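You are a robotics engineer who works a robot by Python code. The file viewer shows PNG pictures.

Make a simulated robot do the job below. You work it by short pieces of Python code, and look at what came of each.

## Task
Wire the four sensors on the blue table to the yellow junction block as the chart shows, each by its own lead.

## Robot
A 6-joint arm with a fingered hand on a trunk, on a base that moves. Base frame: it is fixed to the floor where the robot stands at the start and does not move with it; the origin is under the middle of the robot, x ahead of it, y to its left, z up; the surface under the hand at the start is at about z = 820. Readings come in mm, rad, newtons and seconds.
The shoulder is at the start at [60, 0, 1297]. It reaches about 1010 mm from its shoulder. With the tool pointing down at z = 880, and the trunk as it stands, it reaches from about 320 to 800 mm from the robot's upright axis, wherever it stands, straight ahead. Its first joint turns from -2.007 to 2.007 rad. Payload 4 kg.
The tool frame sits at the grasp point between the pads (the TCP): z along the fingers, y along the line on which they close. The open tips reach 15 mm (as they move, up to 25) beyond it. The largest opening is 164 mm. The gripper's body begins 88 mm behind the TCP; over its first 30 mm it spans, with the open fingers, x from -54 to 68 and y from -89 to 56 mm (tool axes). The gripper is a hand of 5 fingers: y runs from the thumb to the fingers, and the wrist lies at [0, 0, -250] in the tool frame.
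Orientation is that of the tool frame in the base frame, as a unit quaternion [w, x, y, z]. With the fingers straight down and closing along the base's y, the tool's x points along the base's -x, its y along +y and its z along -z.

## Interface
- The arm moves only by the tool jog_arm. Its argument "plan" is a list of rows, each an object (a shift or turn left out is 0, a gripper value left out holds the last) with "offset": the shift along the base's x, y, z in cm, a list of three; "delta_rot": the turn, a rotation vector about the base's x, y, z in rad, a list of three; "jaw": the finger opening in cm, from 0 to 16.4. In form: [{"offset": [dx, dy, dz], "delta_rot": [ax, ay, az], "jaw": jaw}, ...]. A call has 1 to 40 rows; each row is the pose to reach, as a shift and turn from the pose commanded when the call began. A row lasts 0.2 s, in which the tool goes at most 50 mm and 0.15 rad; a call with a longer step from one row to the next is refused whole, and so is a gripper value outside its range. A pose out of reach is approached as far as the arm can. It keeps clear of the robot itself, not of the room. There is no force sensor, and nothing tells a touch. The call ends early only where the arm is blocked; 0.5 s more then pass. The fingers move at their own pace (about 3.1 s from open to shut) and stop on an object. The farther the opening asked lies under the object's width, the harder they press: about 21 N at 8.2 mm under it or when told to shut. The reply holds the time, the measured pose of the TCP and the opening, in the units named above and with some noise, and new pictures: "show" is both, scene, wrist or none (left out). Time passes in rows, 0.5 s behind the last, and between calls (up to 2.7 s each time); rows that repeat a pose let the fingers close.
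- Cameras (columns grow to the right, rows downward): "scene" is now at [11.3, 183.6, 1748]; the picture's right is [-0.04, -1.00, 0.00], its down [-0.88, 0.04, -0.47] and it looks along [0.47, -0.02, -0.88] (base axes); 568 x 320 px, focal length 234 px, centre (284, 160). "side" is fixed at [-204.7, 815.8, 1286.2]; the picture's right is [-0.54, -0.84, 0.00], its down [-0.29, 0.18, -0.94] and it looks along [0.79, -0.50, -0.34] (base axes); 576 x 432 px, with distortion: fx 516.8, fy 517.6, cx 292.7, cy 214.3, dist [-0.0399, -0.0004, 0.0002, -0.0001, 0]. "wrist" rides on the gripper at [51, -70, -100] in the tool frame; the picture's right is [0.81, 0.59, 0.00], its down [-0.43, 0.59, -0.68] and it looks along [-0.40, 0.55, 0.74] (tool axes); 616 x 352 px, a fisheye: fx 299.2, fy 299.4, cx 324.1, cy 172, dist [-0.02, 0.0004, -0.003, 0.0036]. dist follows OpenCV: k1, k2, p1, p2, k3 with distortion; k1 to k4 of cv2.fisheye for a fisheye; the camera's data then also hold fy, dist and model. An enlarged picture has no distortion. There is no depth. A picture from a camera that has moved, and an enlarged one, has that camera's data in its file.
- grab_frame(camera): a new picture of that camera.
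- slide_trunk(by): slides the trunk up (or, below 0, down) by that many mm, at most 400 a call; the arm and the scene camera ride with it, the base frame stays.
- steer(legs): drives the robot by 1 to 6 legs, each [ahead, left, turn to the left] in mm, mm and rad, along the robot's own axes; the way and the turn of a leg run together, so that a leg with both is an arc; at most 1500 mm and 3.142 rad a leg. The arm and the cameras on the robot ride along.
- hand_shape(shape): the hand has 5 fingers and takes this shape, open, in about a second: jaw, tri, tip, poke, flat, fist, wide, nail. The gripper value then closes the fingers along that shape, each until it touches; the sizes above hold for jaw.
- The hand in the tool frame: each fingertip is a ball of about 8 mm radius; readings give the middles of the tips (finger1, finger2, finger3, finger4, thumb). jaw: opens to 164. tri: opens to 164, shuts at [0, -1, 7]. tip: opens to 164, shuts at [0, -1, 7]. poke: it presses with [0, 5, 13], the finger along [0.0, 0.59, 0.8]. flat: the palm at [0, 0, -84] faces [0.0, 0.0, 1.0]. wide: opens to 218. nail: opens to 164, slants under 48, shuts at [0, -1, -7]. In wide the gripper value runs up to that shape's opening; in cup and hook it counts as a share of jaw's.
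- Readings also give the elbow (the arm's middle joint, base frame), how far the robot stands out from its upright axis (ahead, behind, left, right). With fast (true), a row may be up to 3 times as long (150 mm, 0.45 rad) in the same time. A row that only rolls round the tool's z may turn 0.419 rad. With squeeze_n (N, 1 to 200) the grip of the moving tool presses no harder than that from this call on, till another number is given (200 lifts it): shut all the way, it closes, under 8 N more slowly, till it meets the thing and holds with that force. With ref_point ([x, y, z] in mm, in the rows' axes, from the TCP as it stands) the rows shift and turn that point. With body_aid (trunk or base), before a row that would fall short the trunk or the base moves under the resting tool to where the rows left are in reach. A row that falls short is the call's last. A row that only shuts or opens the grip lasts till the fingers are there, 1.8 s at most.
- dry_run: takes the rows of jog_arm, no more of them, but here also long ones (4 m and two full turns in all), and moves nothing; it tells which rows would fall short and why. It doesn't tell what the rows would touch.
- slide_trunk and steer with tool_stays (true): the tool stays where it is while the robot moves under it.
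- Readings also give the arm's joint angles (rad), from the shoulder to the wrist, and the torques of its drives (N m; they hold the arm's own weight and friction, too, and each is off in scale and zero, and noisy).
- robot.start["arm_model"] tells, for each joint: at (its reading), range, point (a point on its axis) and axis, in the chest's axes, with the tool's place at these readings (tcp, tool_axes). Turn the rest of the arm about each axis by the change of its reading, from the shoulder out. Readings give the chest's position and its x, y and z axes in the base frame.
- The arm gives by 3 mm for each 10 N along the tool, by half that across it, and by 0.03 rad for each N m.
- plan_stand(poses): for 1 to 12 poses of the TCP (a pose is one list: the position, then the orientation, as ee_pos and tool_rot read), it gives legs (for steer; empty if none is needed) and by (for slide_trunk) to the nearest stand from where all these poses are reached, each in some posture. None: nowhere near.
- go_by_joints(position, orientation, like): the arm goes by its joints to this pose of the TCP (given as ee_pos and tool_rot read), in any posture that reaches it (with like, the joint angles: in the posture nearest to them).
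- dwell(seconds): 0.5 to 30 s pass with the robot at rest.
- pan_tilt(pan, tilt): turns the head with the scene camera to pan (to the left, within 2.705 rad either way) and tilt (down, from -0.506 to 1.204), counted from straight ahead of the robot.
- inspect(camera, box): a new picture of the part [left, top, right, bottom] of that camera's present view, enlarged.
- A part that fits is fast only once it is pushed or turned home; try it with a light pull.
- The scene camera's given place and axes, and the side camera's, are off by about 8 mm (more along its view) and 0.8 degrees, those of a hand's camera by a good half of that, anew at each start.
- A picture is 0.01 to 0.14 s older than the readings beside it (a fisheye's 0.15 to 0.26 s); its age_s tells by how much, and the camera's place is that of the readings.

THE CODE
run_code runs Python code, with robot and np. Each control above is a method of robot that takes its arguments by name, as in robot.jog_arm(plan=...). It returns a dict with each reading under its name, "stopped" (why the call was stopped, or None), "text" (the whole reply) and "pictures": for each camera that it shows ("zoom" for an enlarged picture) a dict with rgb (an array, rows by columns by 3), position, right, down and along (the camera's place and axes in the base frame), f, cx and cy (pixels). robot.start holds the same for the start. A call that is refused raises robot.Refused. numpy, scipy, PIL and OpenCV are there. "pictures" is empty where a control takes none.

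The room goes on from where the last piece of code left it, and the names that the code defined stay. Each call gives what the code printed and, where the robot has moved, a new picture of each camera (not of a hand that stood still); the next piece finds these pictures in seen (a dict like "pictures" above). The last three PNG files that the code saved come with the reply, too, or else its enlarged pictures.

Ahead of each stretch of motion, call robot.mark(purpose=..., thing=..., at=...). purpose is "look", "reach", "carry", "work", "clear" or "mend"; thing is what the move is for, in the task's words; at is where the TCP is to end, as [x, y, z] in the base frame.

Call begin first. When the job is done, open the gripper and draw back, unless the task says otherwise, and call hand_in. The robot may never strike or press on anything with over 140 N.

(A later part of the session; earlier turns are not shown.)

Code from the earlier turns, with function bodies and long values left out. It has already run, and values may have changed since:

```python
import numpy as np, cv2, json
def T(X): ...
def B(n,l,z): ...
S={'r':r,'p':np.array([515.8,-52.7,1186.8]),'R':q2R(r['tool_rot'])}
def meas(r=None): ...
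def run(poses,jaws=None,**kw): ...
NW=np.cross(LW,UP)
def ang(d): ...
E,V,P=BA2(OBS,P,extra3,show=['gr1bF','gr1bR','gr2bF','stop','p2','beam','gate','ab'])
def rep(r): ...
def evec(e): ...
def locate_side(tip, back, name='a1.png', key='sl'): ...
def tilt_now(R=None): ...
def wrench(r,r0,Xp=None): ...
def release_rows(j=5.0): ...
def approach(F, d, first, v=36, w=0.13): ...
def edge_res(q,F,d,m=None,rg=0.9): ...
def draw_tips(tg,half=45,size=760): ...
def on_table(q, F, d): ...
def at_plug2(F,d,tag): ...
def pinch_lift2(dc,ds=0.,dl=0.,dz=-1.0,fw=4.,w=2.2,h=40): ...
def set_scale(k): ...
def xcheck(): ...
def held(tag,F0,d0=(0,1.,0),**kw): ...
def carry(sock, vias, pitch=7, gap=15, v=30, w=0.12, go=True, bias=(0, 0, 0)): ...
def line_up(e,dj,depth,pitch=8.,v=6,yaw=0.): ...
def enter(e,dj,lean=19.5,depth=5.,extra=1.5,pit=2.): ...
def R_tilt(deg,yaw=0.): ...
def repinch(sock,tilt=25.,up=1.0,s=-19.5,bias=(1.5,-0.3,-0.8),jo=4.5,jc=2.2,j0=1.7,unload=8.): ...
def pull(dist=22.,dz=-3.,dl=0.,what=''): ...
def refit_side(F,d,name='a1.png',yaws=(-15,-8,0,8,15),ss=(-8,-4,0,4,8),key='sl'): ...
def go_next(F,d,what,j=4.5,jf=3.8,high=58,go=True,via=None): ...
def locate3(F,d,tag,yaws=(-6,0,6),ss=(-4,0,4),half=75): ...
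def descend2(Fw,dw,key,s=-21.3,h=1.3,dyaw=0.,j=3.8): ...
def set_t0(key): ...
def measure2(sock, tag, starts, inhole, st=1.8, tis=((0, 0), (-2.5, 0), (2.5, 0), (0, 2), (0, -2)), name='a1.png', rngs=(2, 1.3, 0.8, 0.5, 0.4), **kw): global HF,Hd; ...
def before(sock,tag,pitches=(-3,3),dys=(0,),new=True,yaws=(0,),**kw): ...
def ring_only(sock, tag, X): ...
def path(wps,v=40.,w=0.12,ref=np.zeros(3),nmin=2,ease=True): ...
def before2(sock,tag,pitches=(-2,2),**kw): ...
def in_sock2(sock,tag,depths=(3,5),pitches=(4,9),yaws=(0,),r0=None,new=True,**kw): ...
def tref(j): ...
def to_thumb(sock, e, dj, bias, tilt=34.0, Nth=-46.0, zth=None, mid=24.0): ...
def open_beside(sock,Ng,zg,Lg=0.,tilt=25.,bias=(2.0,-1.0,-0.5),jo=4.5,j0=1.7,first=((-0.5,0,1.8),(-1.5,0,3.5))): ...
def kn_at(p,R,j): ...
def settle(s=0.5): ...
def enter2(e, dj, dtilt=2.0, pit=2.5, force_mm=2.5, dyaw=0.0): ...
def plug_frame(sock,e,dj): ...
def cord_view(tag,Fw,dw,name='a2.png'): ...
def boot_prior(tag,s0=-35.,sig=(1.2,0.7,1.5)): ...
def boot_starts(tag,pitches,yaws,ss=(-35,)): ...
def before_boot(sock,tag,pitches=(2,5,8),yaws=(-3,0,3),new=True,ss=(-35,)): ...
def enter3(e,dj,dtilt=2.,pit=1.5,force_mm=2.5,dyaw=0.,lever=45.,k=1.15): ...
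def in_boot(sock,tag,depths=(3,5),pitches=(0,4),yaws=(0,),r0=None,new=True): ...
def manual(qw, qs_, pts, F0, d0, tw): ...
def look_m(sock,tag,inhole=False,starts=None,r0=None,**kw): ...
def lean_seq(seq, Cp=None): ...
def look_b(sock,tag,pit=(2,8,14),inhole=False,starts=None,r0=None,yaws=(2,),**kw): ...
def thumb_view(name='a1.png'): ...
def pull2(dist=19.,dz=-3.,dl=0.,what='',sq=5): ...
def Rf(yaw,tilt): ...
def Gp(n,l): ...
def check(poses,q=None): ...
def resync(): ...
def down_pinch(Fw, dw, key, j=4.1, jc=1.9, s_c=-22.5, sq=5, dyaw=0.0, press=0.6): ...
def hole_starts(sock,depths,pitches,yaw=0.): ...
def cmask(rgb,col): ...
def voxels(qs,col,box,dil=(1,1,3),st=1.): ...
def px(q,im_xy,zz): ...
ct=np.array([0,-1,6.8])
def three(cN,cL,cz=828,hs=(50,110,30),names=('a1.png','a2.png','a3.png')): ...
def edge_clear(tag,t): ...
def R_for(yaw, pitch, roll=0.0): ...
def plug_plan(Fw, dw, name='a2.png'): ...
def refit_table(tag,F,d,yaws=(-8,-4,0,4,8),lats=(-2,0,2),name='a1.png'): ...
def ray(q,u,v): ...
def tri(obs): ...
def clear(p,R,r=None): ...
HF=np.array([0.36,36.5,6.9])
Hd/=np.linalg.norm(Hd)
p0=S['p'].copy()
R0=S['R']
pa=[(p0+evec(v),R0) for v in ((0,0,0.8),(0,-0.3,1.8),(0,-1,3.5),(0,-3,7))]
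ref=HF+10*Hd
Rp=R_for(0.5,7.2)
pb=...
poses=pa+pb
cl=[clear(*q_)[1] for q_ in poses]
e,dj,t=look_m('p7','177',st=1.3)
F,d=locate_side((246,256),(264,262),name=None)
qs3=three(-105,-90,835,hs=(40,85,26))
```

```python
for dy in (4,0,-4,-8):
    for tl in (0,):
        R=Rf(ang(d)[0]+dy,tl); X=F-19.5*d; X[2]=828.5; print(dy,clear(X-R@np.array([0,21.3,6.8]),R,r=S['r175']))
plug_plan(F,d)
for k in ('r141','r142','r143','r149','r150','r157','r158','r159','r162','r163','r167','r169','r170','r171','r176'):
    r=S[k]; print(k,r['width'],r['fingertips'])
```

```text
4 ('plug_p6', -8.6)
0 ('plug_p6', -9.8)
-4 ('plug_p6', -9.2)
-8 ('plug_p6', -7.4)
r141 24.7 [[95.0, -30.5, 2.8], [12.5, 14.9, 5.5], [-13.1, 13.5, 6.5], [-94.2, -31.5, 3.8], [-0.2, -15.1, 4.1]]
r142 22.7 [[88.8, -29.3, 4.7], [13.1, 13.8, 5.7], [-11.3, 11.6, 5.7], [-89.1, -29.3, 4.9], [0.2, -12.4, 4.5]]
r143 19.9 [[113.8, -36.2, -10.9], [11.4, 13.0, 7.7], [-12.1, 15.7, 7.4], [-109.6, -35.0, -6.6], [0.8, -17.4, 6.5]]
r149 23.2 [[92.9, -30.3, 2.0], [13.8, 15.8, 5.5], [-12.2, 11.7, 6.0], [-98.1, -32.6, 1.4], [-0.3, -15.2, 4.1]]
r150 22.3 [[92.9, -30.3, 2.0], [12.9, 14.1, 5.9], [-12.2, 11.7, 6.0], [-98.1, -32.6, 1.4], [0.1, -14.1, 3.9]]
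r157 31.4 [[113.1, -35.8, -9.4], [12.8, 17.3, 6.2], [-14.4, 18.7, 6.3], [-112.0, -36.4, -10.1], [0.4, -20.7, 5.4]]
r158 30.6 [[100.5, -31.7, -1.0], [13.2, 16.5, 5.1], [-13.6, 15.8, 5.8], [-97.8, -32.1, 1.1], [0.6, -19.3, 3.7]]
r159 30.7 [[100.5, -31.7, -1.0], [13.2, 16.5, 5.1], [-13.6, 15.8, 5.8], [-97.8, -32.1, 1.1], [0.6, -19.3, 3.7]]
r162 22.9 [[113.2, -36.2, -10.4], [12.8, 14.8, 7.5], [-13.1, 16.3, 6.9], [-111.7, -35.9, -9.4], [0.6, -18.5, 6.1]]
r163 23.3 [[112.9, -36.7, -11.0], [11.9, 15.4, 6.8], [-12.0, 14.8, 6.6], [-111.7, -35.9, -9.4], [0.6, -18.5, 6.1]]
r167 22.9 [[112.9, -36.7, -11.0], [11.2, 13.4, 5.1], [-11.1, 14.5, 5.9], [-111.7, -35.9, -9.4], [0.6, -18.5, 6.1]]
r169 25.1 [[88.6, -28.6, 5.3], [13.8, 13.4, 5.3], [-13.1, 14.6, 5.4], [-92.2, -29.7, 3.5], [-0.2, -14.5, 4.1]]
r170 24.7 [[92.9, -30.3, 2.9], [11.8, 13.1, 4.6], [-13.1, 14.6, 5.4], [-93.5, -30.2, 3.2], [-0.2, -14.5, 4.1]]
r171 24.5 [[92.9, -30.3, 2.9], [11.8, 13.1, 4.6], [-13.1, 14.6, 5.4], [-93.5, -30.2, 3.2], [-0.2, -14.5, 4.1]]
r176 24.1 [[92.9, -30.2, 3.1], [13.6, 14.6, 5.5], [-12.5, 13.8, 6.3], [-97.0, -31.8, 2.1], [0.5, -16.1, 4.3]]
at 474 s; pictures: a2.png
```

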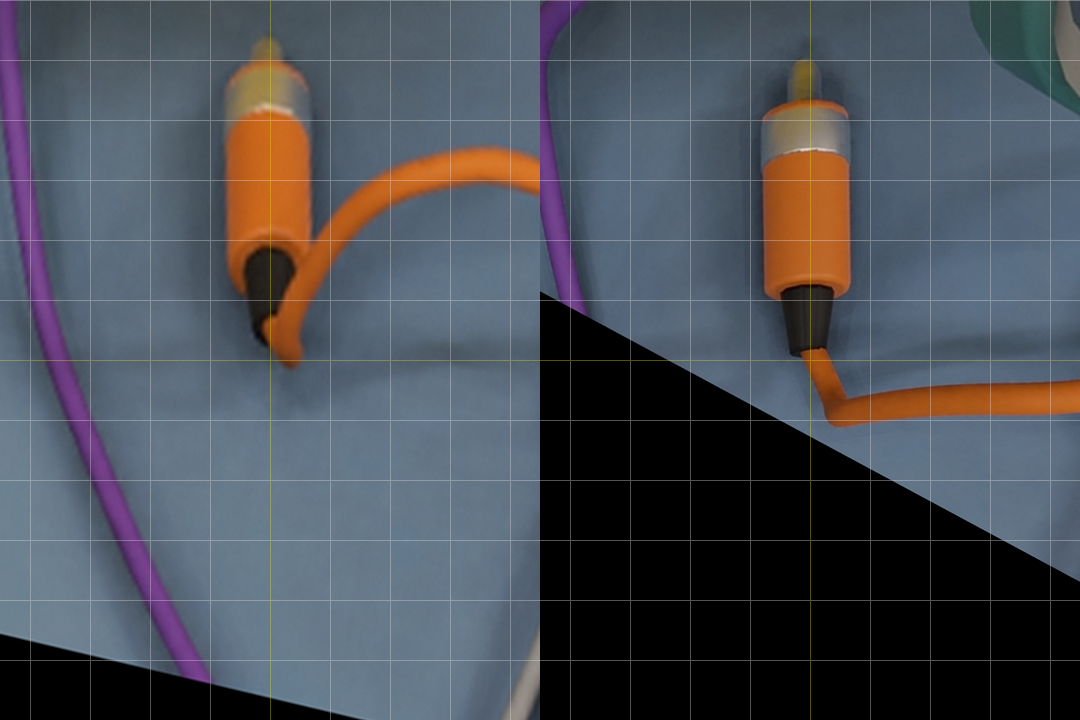

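```python
def vox_line(qs,col,box,axis=1,step=4,dil=None):
    g,h=voxels(qs,col,box,dil=dil or (2,)*len(qs)); G=g[h.all(0)]; o=[i for i in range(3) if i!=axis]
    return [(int(l),np.round(np.median(G[np.abs(G[:,axis]-l)<1.6][:,o],0)).tolist()) for l in range(int(box[axis][0]),int(box[axis][1]),step) if (np.abs(G[:,axis]-l)<1.6).any()]
print(vox_line(qs3,'orange',((-130,-70),(-110,-40),(822,875)),dil=(4,4,6)))
print(vox_line(qs3[:2],'orange',((-112,-80),(-110,-40),(826,875)),dil=(1,1)))
kk=[max(q['rgb'].shape[:2])/900 for q in qs3]
for nm,pts in (('boot end',((240,434),(853,184),(278,287))),('kink',((287,425),(783,118),(293,298))),('crossing',((525,380),(433,262),(540,312)))):
    obs=[ray(q,u*k,v*k) for q,(u,v),k in zip(qs3,pts,kk)]; print(nm,tri(obs))
```

```text
[(-110, [-99.0, 831.0]), (-106, [-101.0, 831.0]), (-102, [-104.0, 834.0]), (-98, [-107.0, 836.0]), (-94, [-112.0, 842.0]), (-90, [-106.0, 867.0]), (-86, [-107.0, 869.0]), (-82, [-105.0, 871.0]), (-78, [-107.0, 872.0]), (-74, [-107.0, 872.0]), (-70, [-107.0, 871.0]), (-66, [-106.0, 870.0]), (-62, [-105.0, 868.0]), (-58, [-104.0, 864.0]), (-54, [-101.0, 850.0]), (-50, [-99.0, 839.0]), (-46, [-99.0, 841.0]), (-42, [-103.0, 854.0])]
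[(-110, [-90.0, 833.0]), (-106, [-101.0, 834.0]), (-102, [-103.0, 837.0]), (-98, [-105.0, 842.0]), (-94, [-105.0, 850.0]), (-90, [-105.0, 857.0]), (-86, [-106.0, 858.0]), (-82, [-107.0, 863.0]), (-78, [-108.0, 873.0]), (-74, [-108.0, 873.0]), (-70, [-107.0, 873.0]), (-66, [-107.0, 872.0]), (-62, [-106.0, 870.0]), (-58, [-105.0, 866.0]), (-54, [-103.0, 859.0]), (-50, [-100.0, 846.0]), (-46, [-100.0, 843.0])]
boot end (array([-87. , -47.4, 829.1]), [0.7, 0.9, 1.0])
kink (array([-98.1, -48.4, 834.6]), [1.5, 1.8, 2.1])
crossing (array([-115. , -100.1,  827.6]), [1.7, 1.3, 1.6])
at 474 s; pictures: none, as the robot has not moved
```

```python
poses=path([(B(-95,-70,905),R_tilt(2,0)),(B(-107,-73,888),R_tilt(0,0)),(B(-107,-73,872.5),R_tilt(0,0))],v=16,w=0.1,ref=ct)
check(poses); cl=[clear(*q_,r=S['r175'])[1] for q_ in poses]; print(cl); assert min(cl[1:])>2
robot.mark(purpose='mend',thing='orange lead, to pull out slack and lay its plug in the open',at=poses[-1][0].tolist())
r=run(poses,[None,3.2]+[None]*(len(poses)-2),squeeze_n=8); settle()
qs3=three(-107,-73,868,hs=(36,80,24),names=('a1.png','a2.png',None))
p,R=meas(); print([np.round(T(p+R@np.array(f)),1).tolist() for f in S['r']['fingertips']])
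print(vox_line(qs3[:2],'orange',((-125,-85),(-100,-50),(845,885)),dil=(1,1)))
```

```text
8 rows; q min [-0.49  0.8   0.    1.18 -0.01  1.02  0.12] max [-0.48  0.84  0.    1.29 -0.    1.05  0.15] step [0.   0.02 0.   0.04 0.   0.02 0.01]
[13.1, 23.8, 34.8, 44.2, 44.3, 37.6, 34.1, 33.5]
t 476.1 stopped None tcp(T) [-105.09  -73.06  879.5 ] err [ 0.91 -0.06  0.2 ] rot err mrad [2.78 0.51 1.76] w 32.3
  q [-0.48  0.82  0.    1.3   0.    1.02  0.11] tq [  1.26 -22.87   0.03  -9.56   0.    -0.15  -0.04] chest z 1098.3
  tips f2,f3,th [[14.5, 18.8, 6.3], [-13.9, 19.8, 7.0], [0.1, -24.2, 7.0]]
t 476.6 stopped None tcp(T) [-105.05  -72.97  879.5 ] err [0.95 0.03 0.2 ] rot err mrad [2.78 0.51 1.76] w 32.3
  q [-0.48  0.82  0.    1.3   0.    1.02  0.11] tq [  1.55 -21.69   0.33  -9.71  -0.05  -0.14  -0.05] chest z 1098.3
  tips f2,f3,th [[14.5, 18.8, 6.3], [-13.9, 19.8, 7.0], [0.1, -24.2, 7.0]]
[[-140.9, 39.2, 889.4], [-86.3, -58.4, 873.3], [-85.2, -86.8, 872.5], [-139.4, -181.7, 886.0], [-129.2, -72.9, 872.5]]
[(-100, [-98.0, 852.0]), (-96, [-100.0, 855.0]), (-92, [-104.0, 860.0]), (-88, [-108.0, 866.0]), (-84, [-110.0, 871.0]), (-80, [-108.0, 873.0]), (-76, [-107.0, 873.0]), (-72, [-105.0, 870.0]), (-68, [-102.0, 866.0]), (-64, [-101.0, 863.0]), (-60, [-101.0, 860.0]), (-56, [-102.0, 859.0]), (-52, [-104.0, 859.0])]
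at 477 s; pictures: scene, wrist, side, a1.png, a2.png
```

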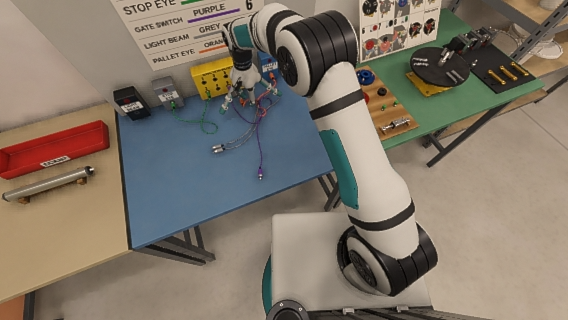

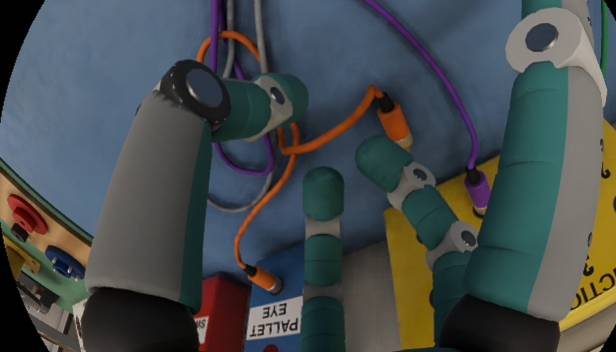

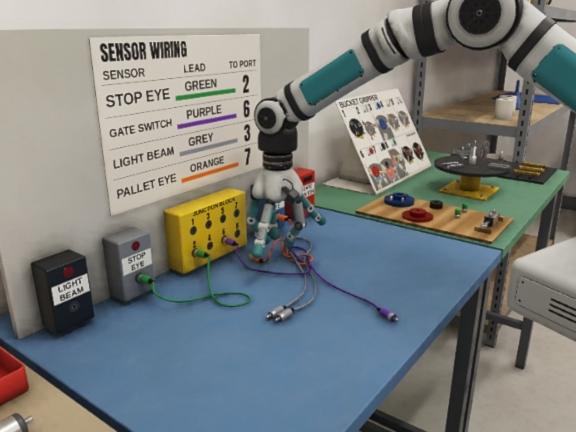

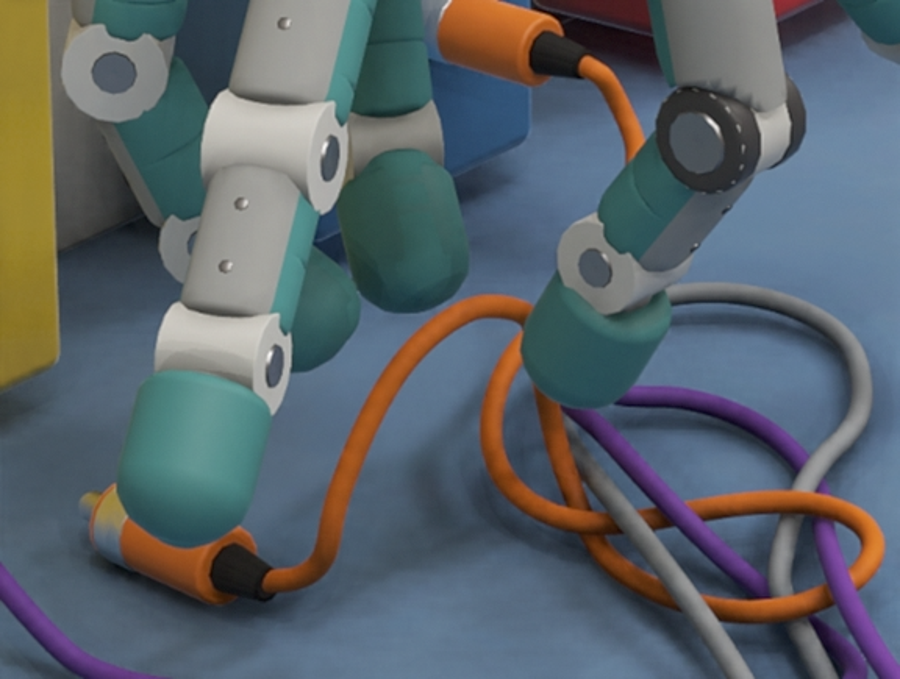

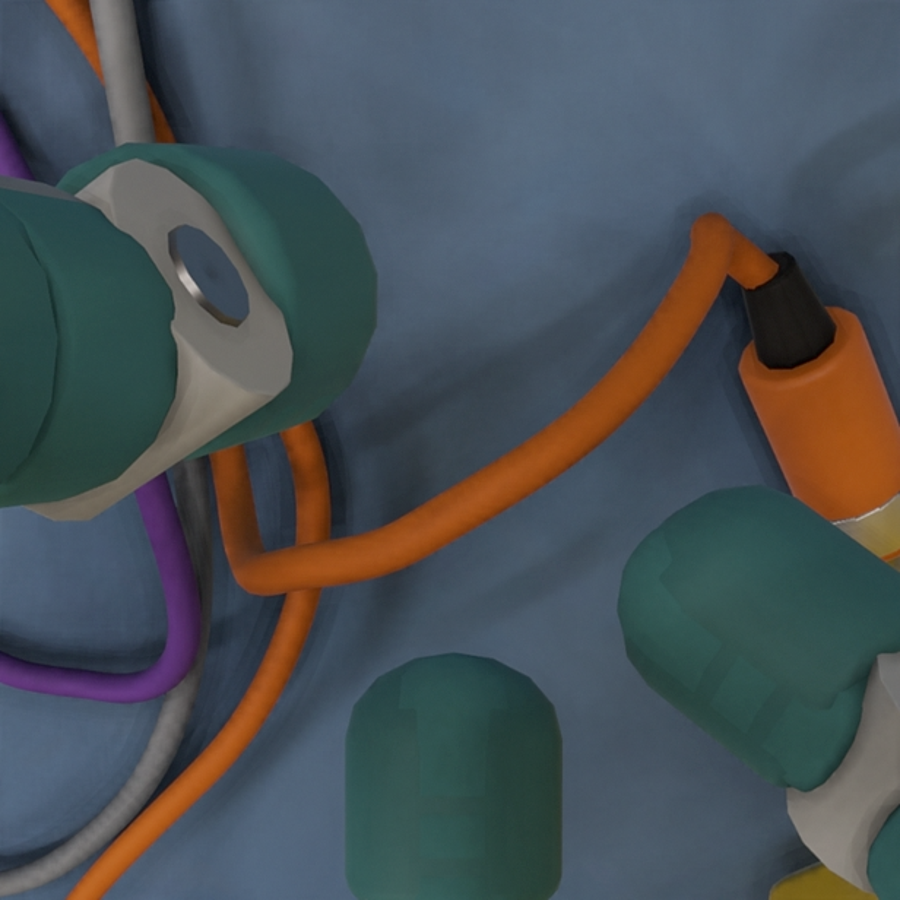

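```python
q_=(S['p']+evec((-0.5,-1.5,0.5)),S['R'])
r=run([q_,q_,q_],[None,0.0,None],squeeze_n=10); settle()
qs3=three(-107,-73,868,hs=(36,70,24),names=('a1.png','a2.png',None))
```

```text
t 478.7 stopped None tcp(T) [-106.86  -76.03  878.  ] err [-0.36 -1.53 -1.8 ] rot err mrad [2.78 0.51 1.76] w 0.1
  q [-0.48  0.82  0.    1.3   0.    1.02  0.11] tq [  1.63 -22.48  -0.02  -9.2    0.05   0.03  -0.05] chest z 1098.3
  tips f2,f3,th [[6.0, 6.0, 10.7], [-4.7, 4.6, 10.9], [-0.6, -8.7, 10.3]]
t 479.2 stopped None tcp(T) [-106.86  -76.03  878.  ] err [-0.36 -1.53 -1.8 ] rot err mrad [2.78 0.51 3.41] w 0.1
  q [-0.48  0.82  0.    1.3   0.    1.02  0.11] tq [  1.63 -22.66   0.18  -9.51   0.06  -0.05  -0.04] chest z 1098.3
  tips f2,f3,th [[6.0, 6.0, 10.7], [-4.7, 4.6, 10.9], [0.9, -8.3, 10.5]]
at 479 s; pictures: scene, wrist, side, a1.png, a2.png
```

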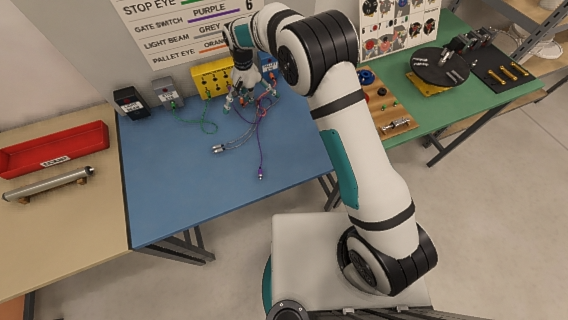

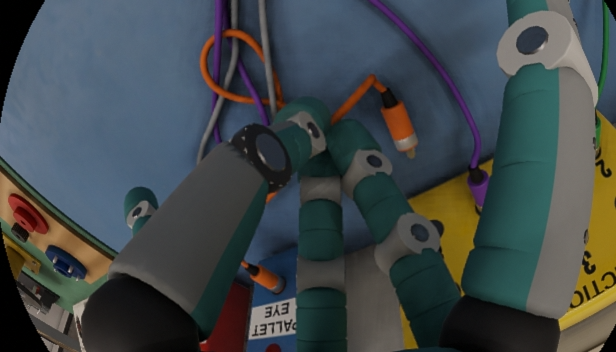

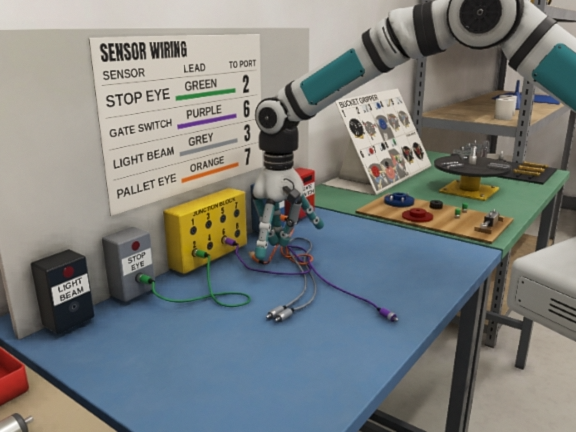

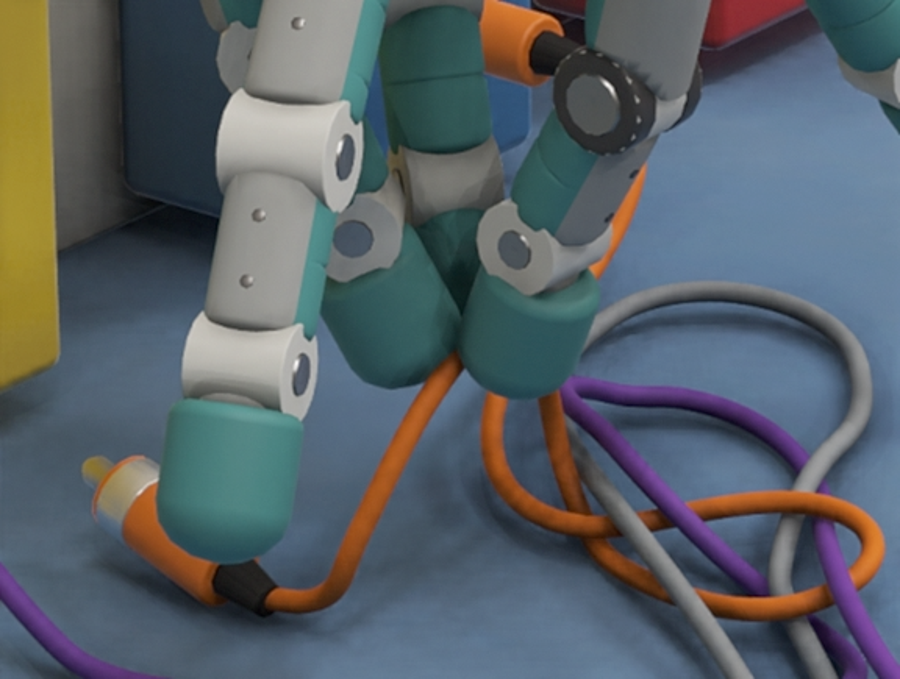

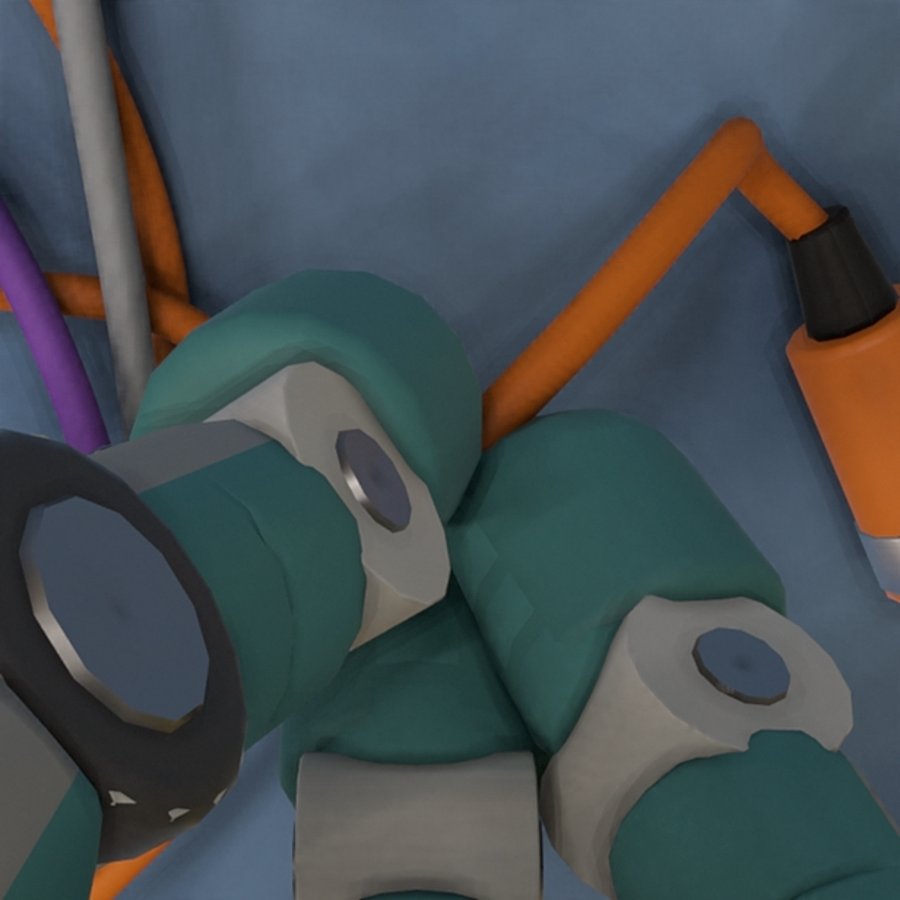

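```python
ct=np.array([0,-1,10.])
poses=path([(B(-105,-68,882),R_tilt(0,4)),(B(-101,-52,887),R_tilt(0,14))],v=8,w=0.08,ref=ct)
check(poses); cl=[clear(*q_)[1] for q_ in poses]; assert min(cl)>2
r=run(poses); settle()
qs3=three(-95,-55,850,hs=(48,110,28),names=('a1.png','a2.png','a3.png'))
```

```text
6 rows; q min [-0.51  0.82  0.    1.24 -0.    1.03 -0.09] max [-0.48  0.83  0.    1.29 -0.    1.07  0.1 ] step [0.01 0.   0.   0.01 0.   0.01 0.06]
t 480.8 stopped None tcp(T) [-99.3 -52.8 896. ] err [ 0.73 -1.04 -1.  ] rot err mrad [-4.39  4.55  0.65] w 0.1
  q [-0.51  0.83  0.    1.24  0.    1.07 -0.1 ] tq [  1.66 -21.97  -0.12  -9.84   0.02  -0.1    0.  ] chest z 1098.3
  tips f2,f3,th [[6.0, 6.0, 10.7], [-4.7, 4.6, 10.9], [0.9, -8.3, 10.5]]
t 481.3 stopped None tcp(T) [-99.28 -53.02 895.8 ] err [ 0.75 -1.26 -1.2 ] rot err mrad [-2.62  3.62 -2.05] w 0.1
  q [-0.51  0.83  0.    1.24  0.    1.07 -0.1 ] tq [  1.44 -22.7    0.13  -9.75   0.06  -0.1    0.01] chest z 1098.3
  tips f2,f3,th [[6.0, 6.0, 10.7], [-4.7, 4.6, 10.9], [0.9, -8.3, 10.5]]
at 481 s; pictures: scene, wrist, side, a1.png, a2.png, a3.png
```

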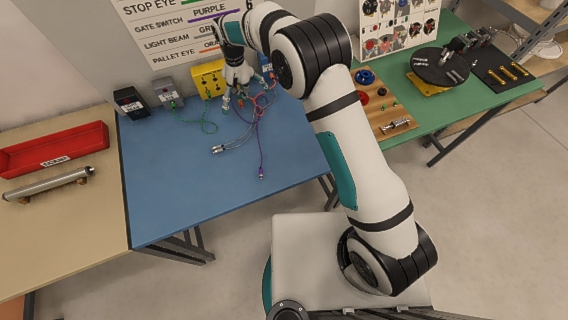

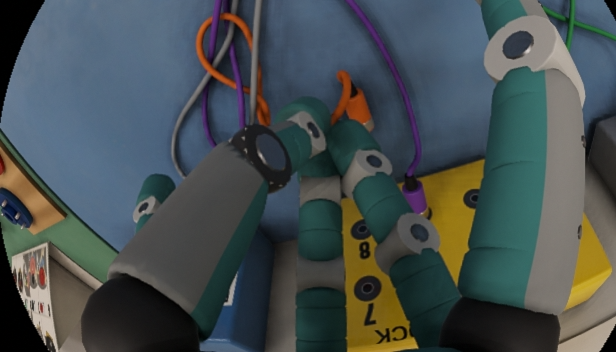

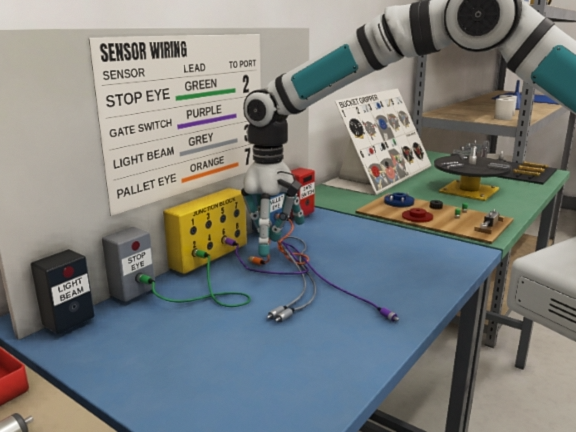

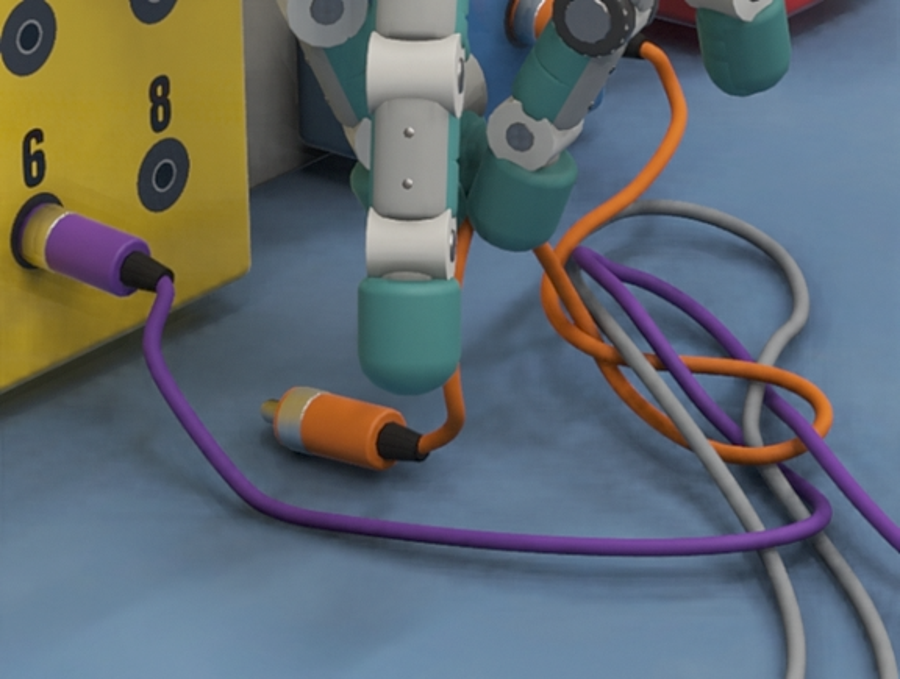

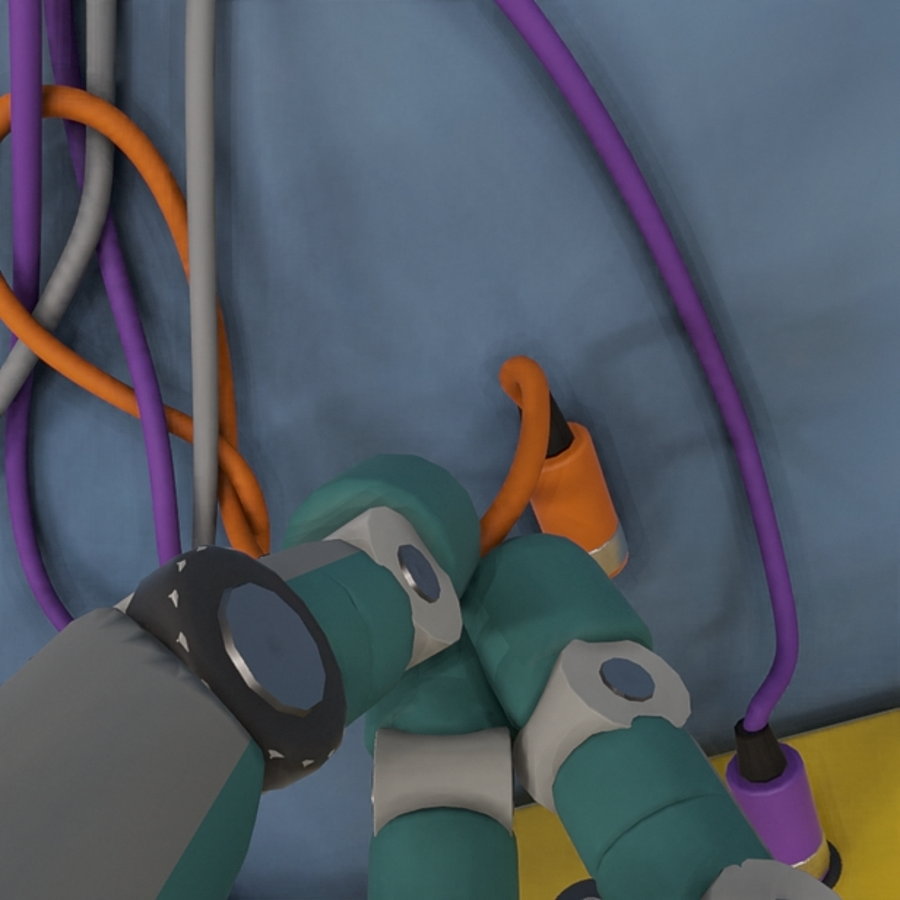

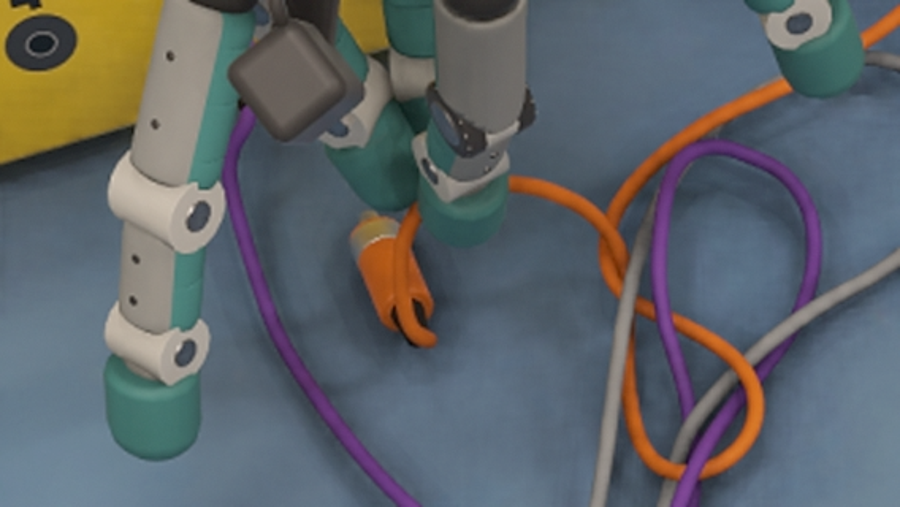

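```python
poses=path([(B(-94,-42,922),R_tilt(0,16)),(B(-90,5,926),R_tilt(0,18)),(B(-92,28,918),R_tilt(0,18))],v=12,w=0.08,ref=ct)
check(poses); cl=[clear(*q_)[1] for q_ in poses]; assert min(cl)>2
r=run(poses); settle()
qs3=three(-90,-25,860,hs=(62,150,36),names=('a1.png','a2.png','a3.png'))
```

```text
13 rows; q min [-0.63  0.81  0.    1.08 -0.    1.08 -0.12] max [-0.51  0.88  0.    1.23 -0.    1.19 -0.05] step [0.02 0.01 0.   0.02 0.   0.02 0.01]
t 484.2 stopped None tcp(T) [-91.18  27.03 926.1 ] err [-0.13 -1.27 -1.9 ] rot err mrad [-1.8   0.86 -2.11] w 0.1
  q [-0.63  0.87  0.    1.09 -0.    1.18 -0.05] tq [  0.77 -23.53   0.02 -10.5    0.25  -0.1   -0.07] chest z 1098.3
  tips f2,f3,th [[6.0, 6.0, 10.7], [-4.7, 4.6, 10.9], [0.9, -8.3, 10.5]]
t 484.7 stopped None tcp(T) [-91.18  27.03 926.3 ] err [-0.13 -1.27 -1.7 ] rot err mrad [-2.67 -0.94 -2.11] w 0.1
  q [-0.63  0.87  0.    1.09 -0.    1.18 -0.05] tq [  1.04 -23.9    0.   -11.09   0.16  -0.05  -0.05] chest z 1098.3
  tips f2,f3,th [[6.0, 6.0, 10.7], [-4.7, 4.6, 10.9], [0.9, -8.3, 10.5]]
at 485 s; pictures: scene, wrist, side, a1.png, a2.png, a3.png
```

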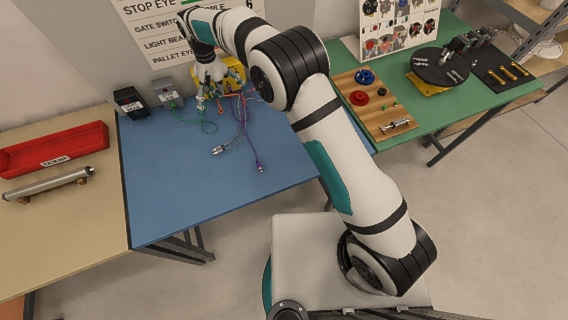

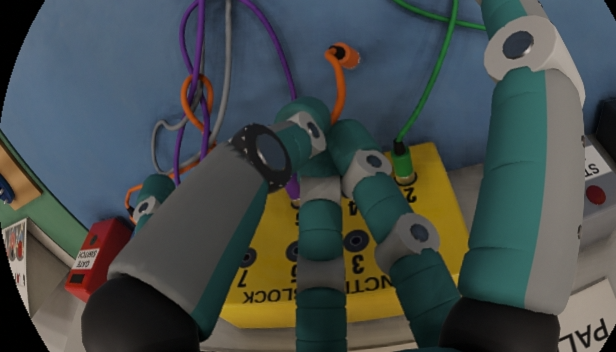

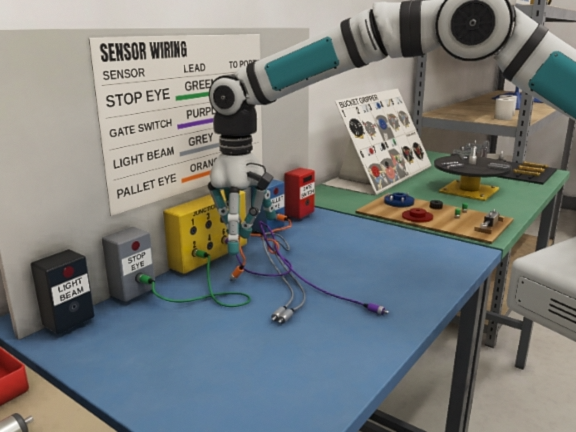

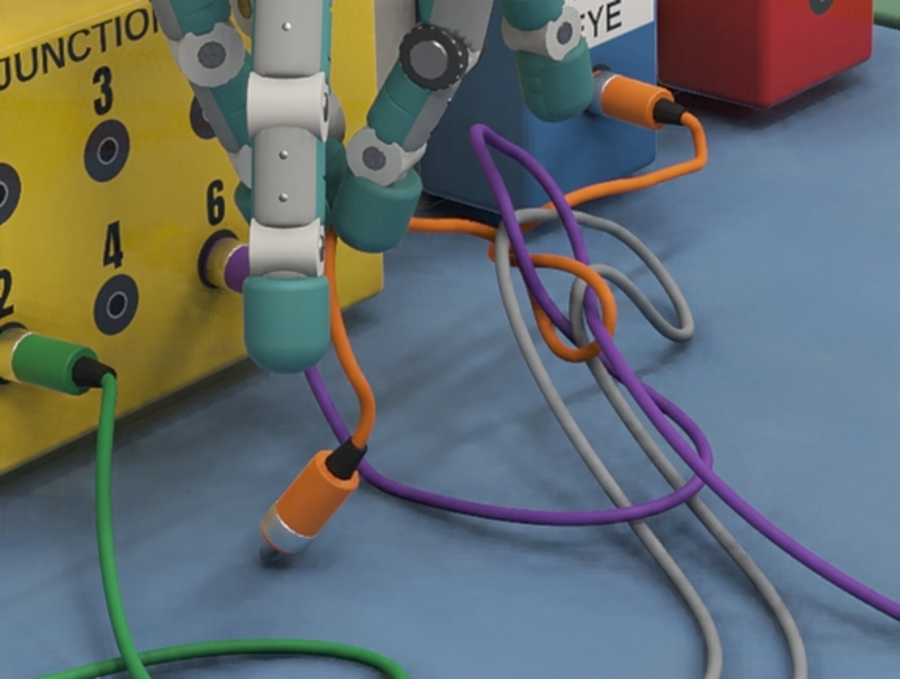

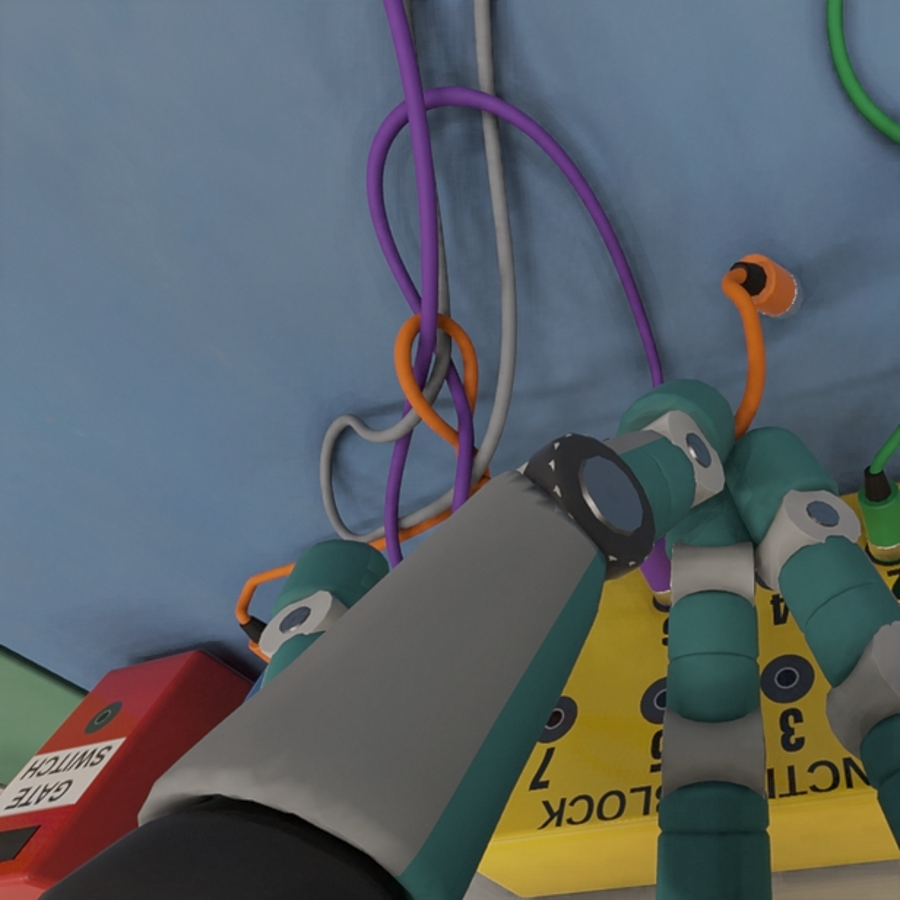

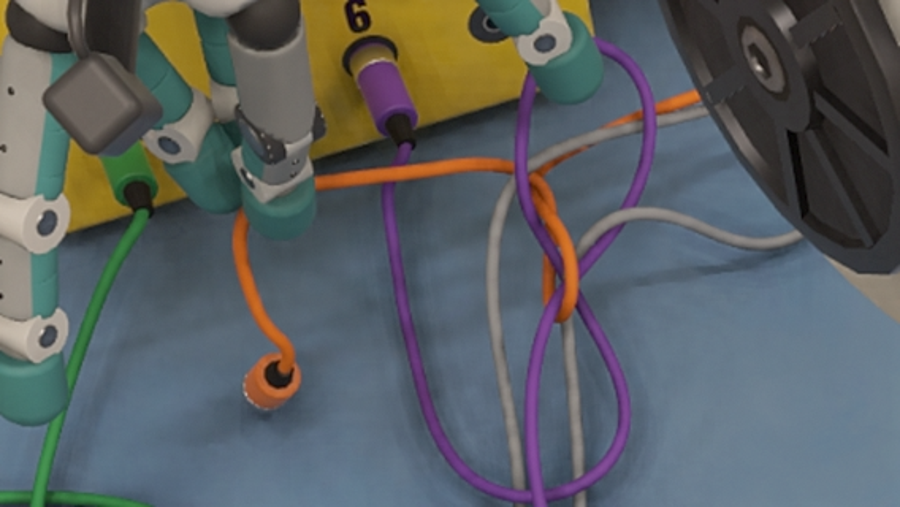

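```python
poses=path([(B(-108,28,906),R_tilt(0,16)),(B(-135,22,886),R_tilt(0,12)),(B(-155,12,868),R_tilt(0,8))],v=10,w=0.08,ref=ct)
check(poses); cl=[clear(*q_)[1] for q_ in poses]; assert min(cl)>2
r=run(poses); settle()
qs3=three(-110,-10,840,hs=(62,150,36),names=('a1.png','a2.png','a3.png'))
```

```text
12 rows; q min [-0.64  0.75  0.    1.1  -0.    0.95 -0.04] max [-0.63  0.87  0.    1.44 -0.    1.17  0.12] step [0.   0.02 0.   0.04 0.   0.03 0.02]
t 487.4 stopped None tcp(T) [-152.44   12.26  877.3 ] err [ 1.57  0.12 -0.7 ] rot err mrad [-1.72  1.02  5.91] w 0.1
  q [-0.63  0.74  0.    1.44 -0.    0.95  0.12] tq [  1.27 -21.26  -0.33  -9.3    0.1   -0.05  -0.07] chest z 1098.3
  tips f2,f3,th [[6.0, 6.0, 10.7], [-4.7, 4.6, 10.9], [0.9, -8.3, 10.5]]
t 487.9 stopped None tcp(T) [-152.4    12.35  877.3 ] err [ 1.61  0.21 -0.7 ] rot err mrad [-1.72  1.02  5.91] w 0.1
  q [-0.63  0.74  0.    1.44 -0.    0.95  0.12] tq [  1.41 -20.62   0.74  -9.23   0.08  -0.02  -0.12] chest z 1098.3
  tips f2,f3,th [[6.0, 6.0, 10.7], [-4.7, 4.6, 10.9], [0.9, -8.3, 10.5]]
at 488 s; pictures: scene, wrist, side, a1.png, a2.png, a3.png
```

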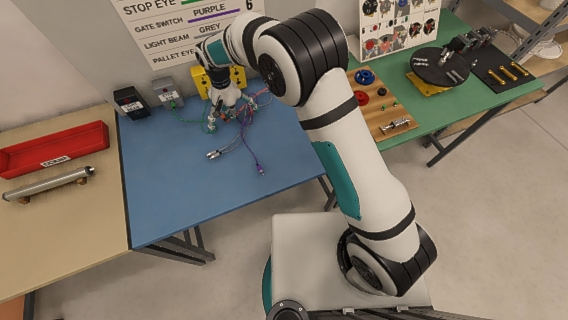

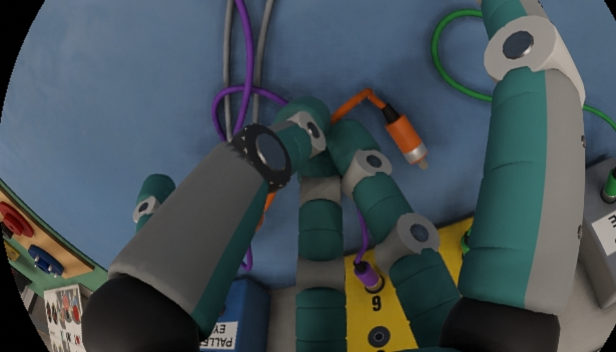

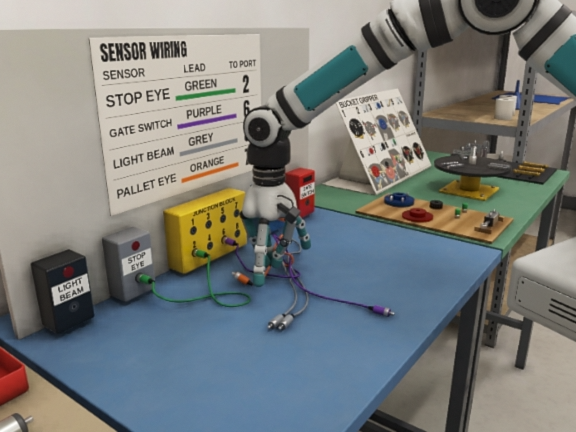

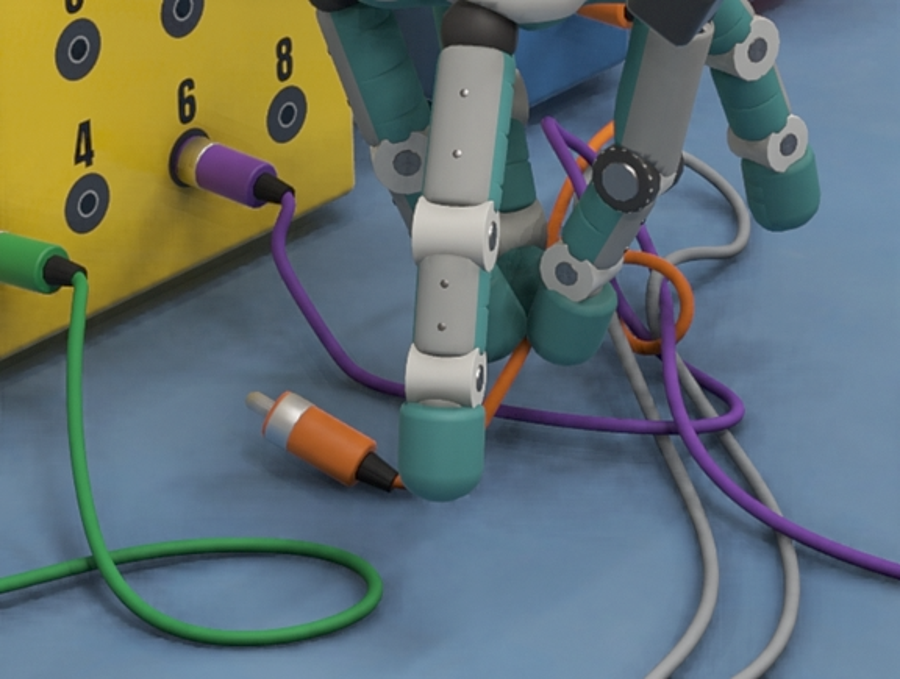

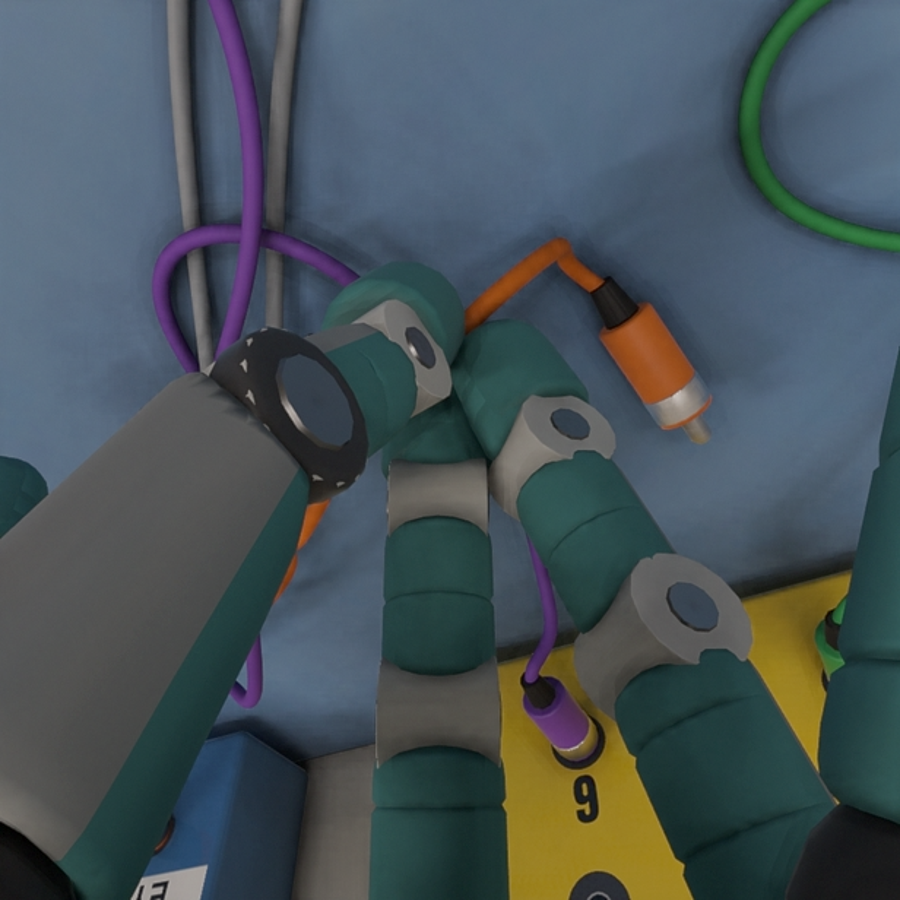

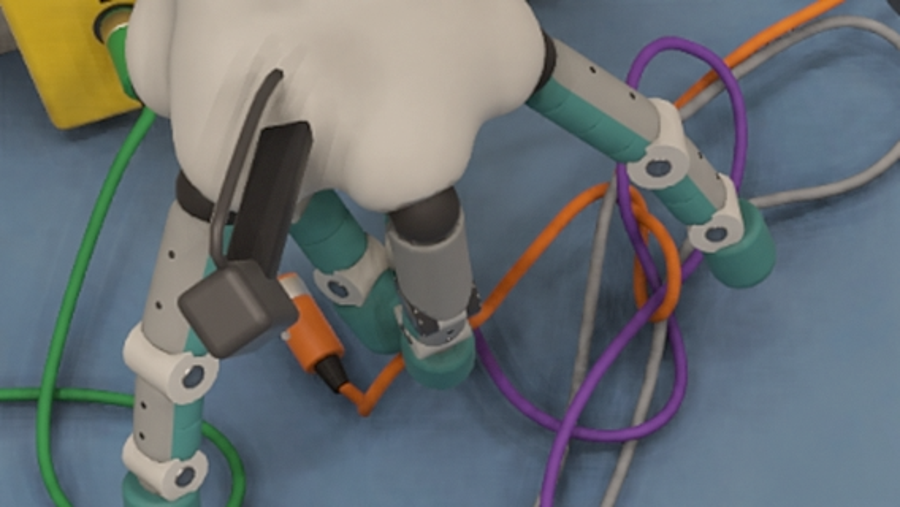

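```python
print(T(S['p']),tilt_now(),S['r']['joint angles'])
q3=three(-120,20,835,hs=(90,130,45))
```

```text
[-154.01   12.14  878.  ] -2.641156611570468e-16 [-0.627, 0.744, 0.0, 1.443, -0.002, 0.953, 0.119]
at 488 s; pictures: a1.png, a2.png, a3.png
```

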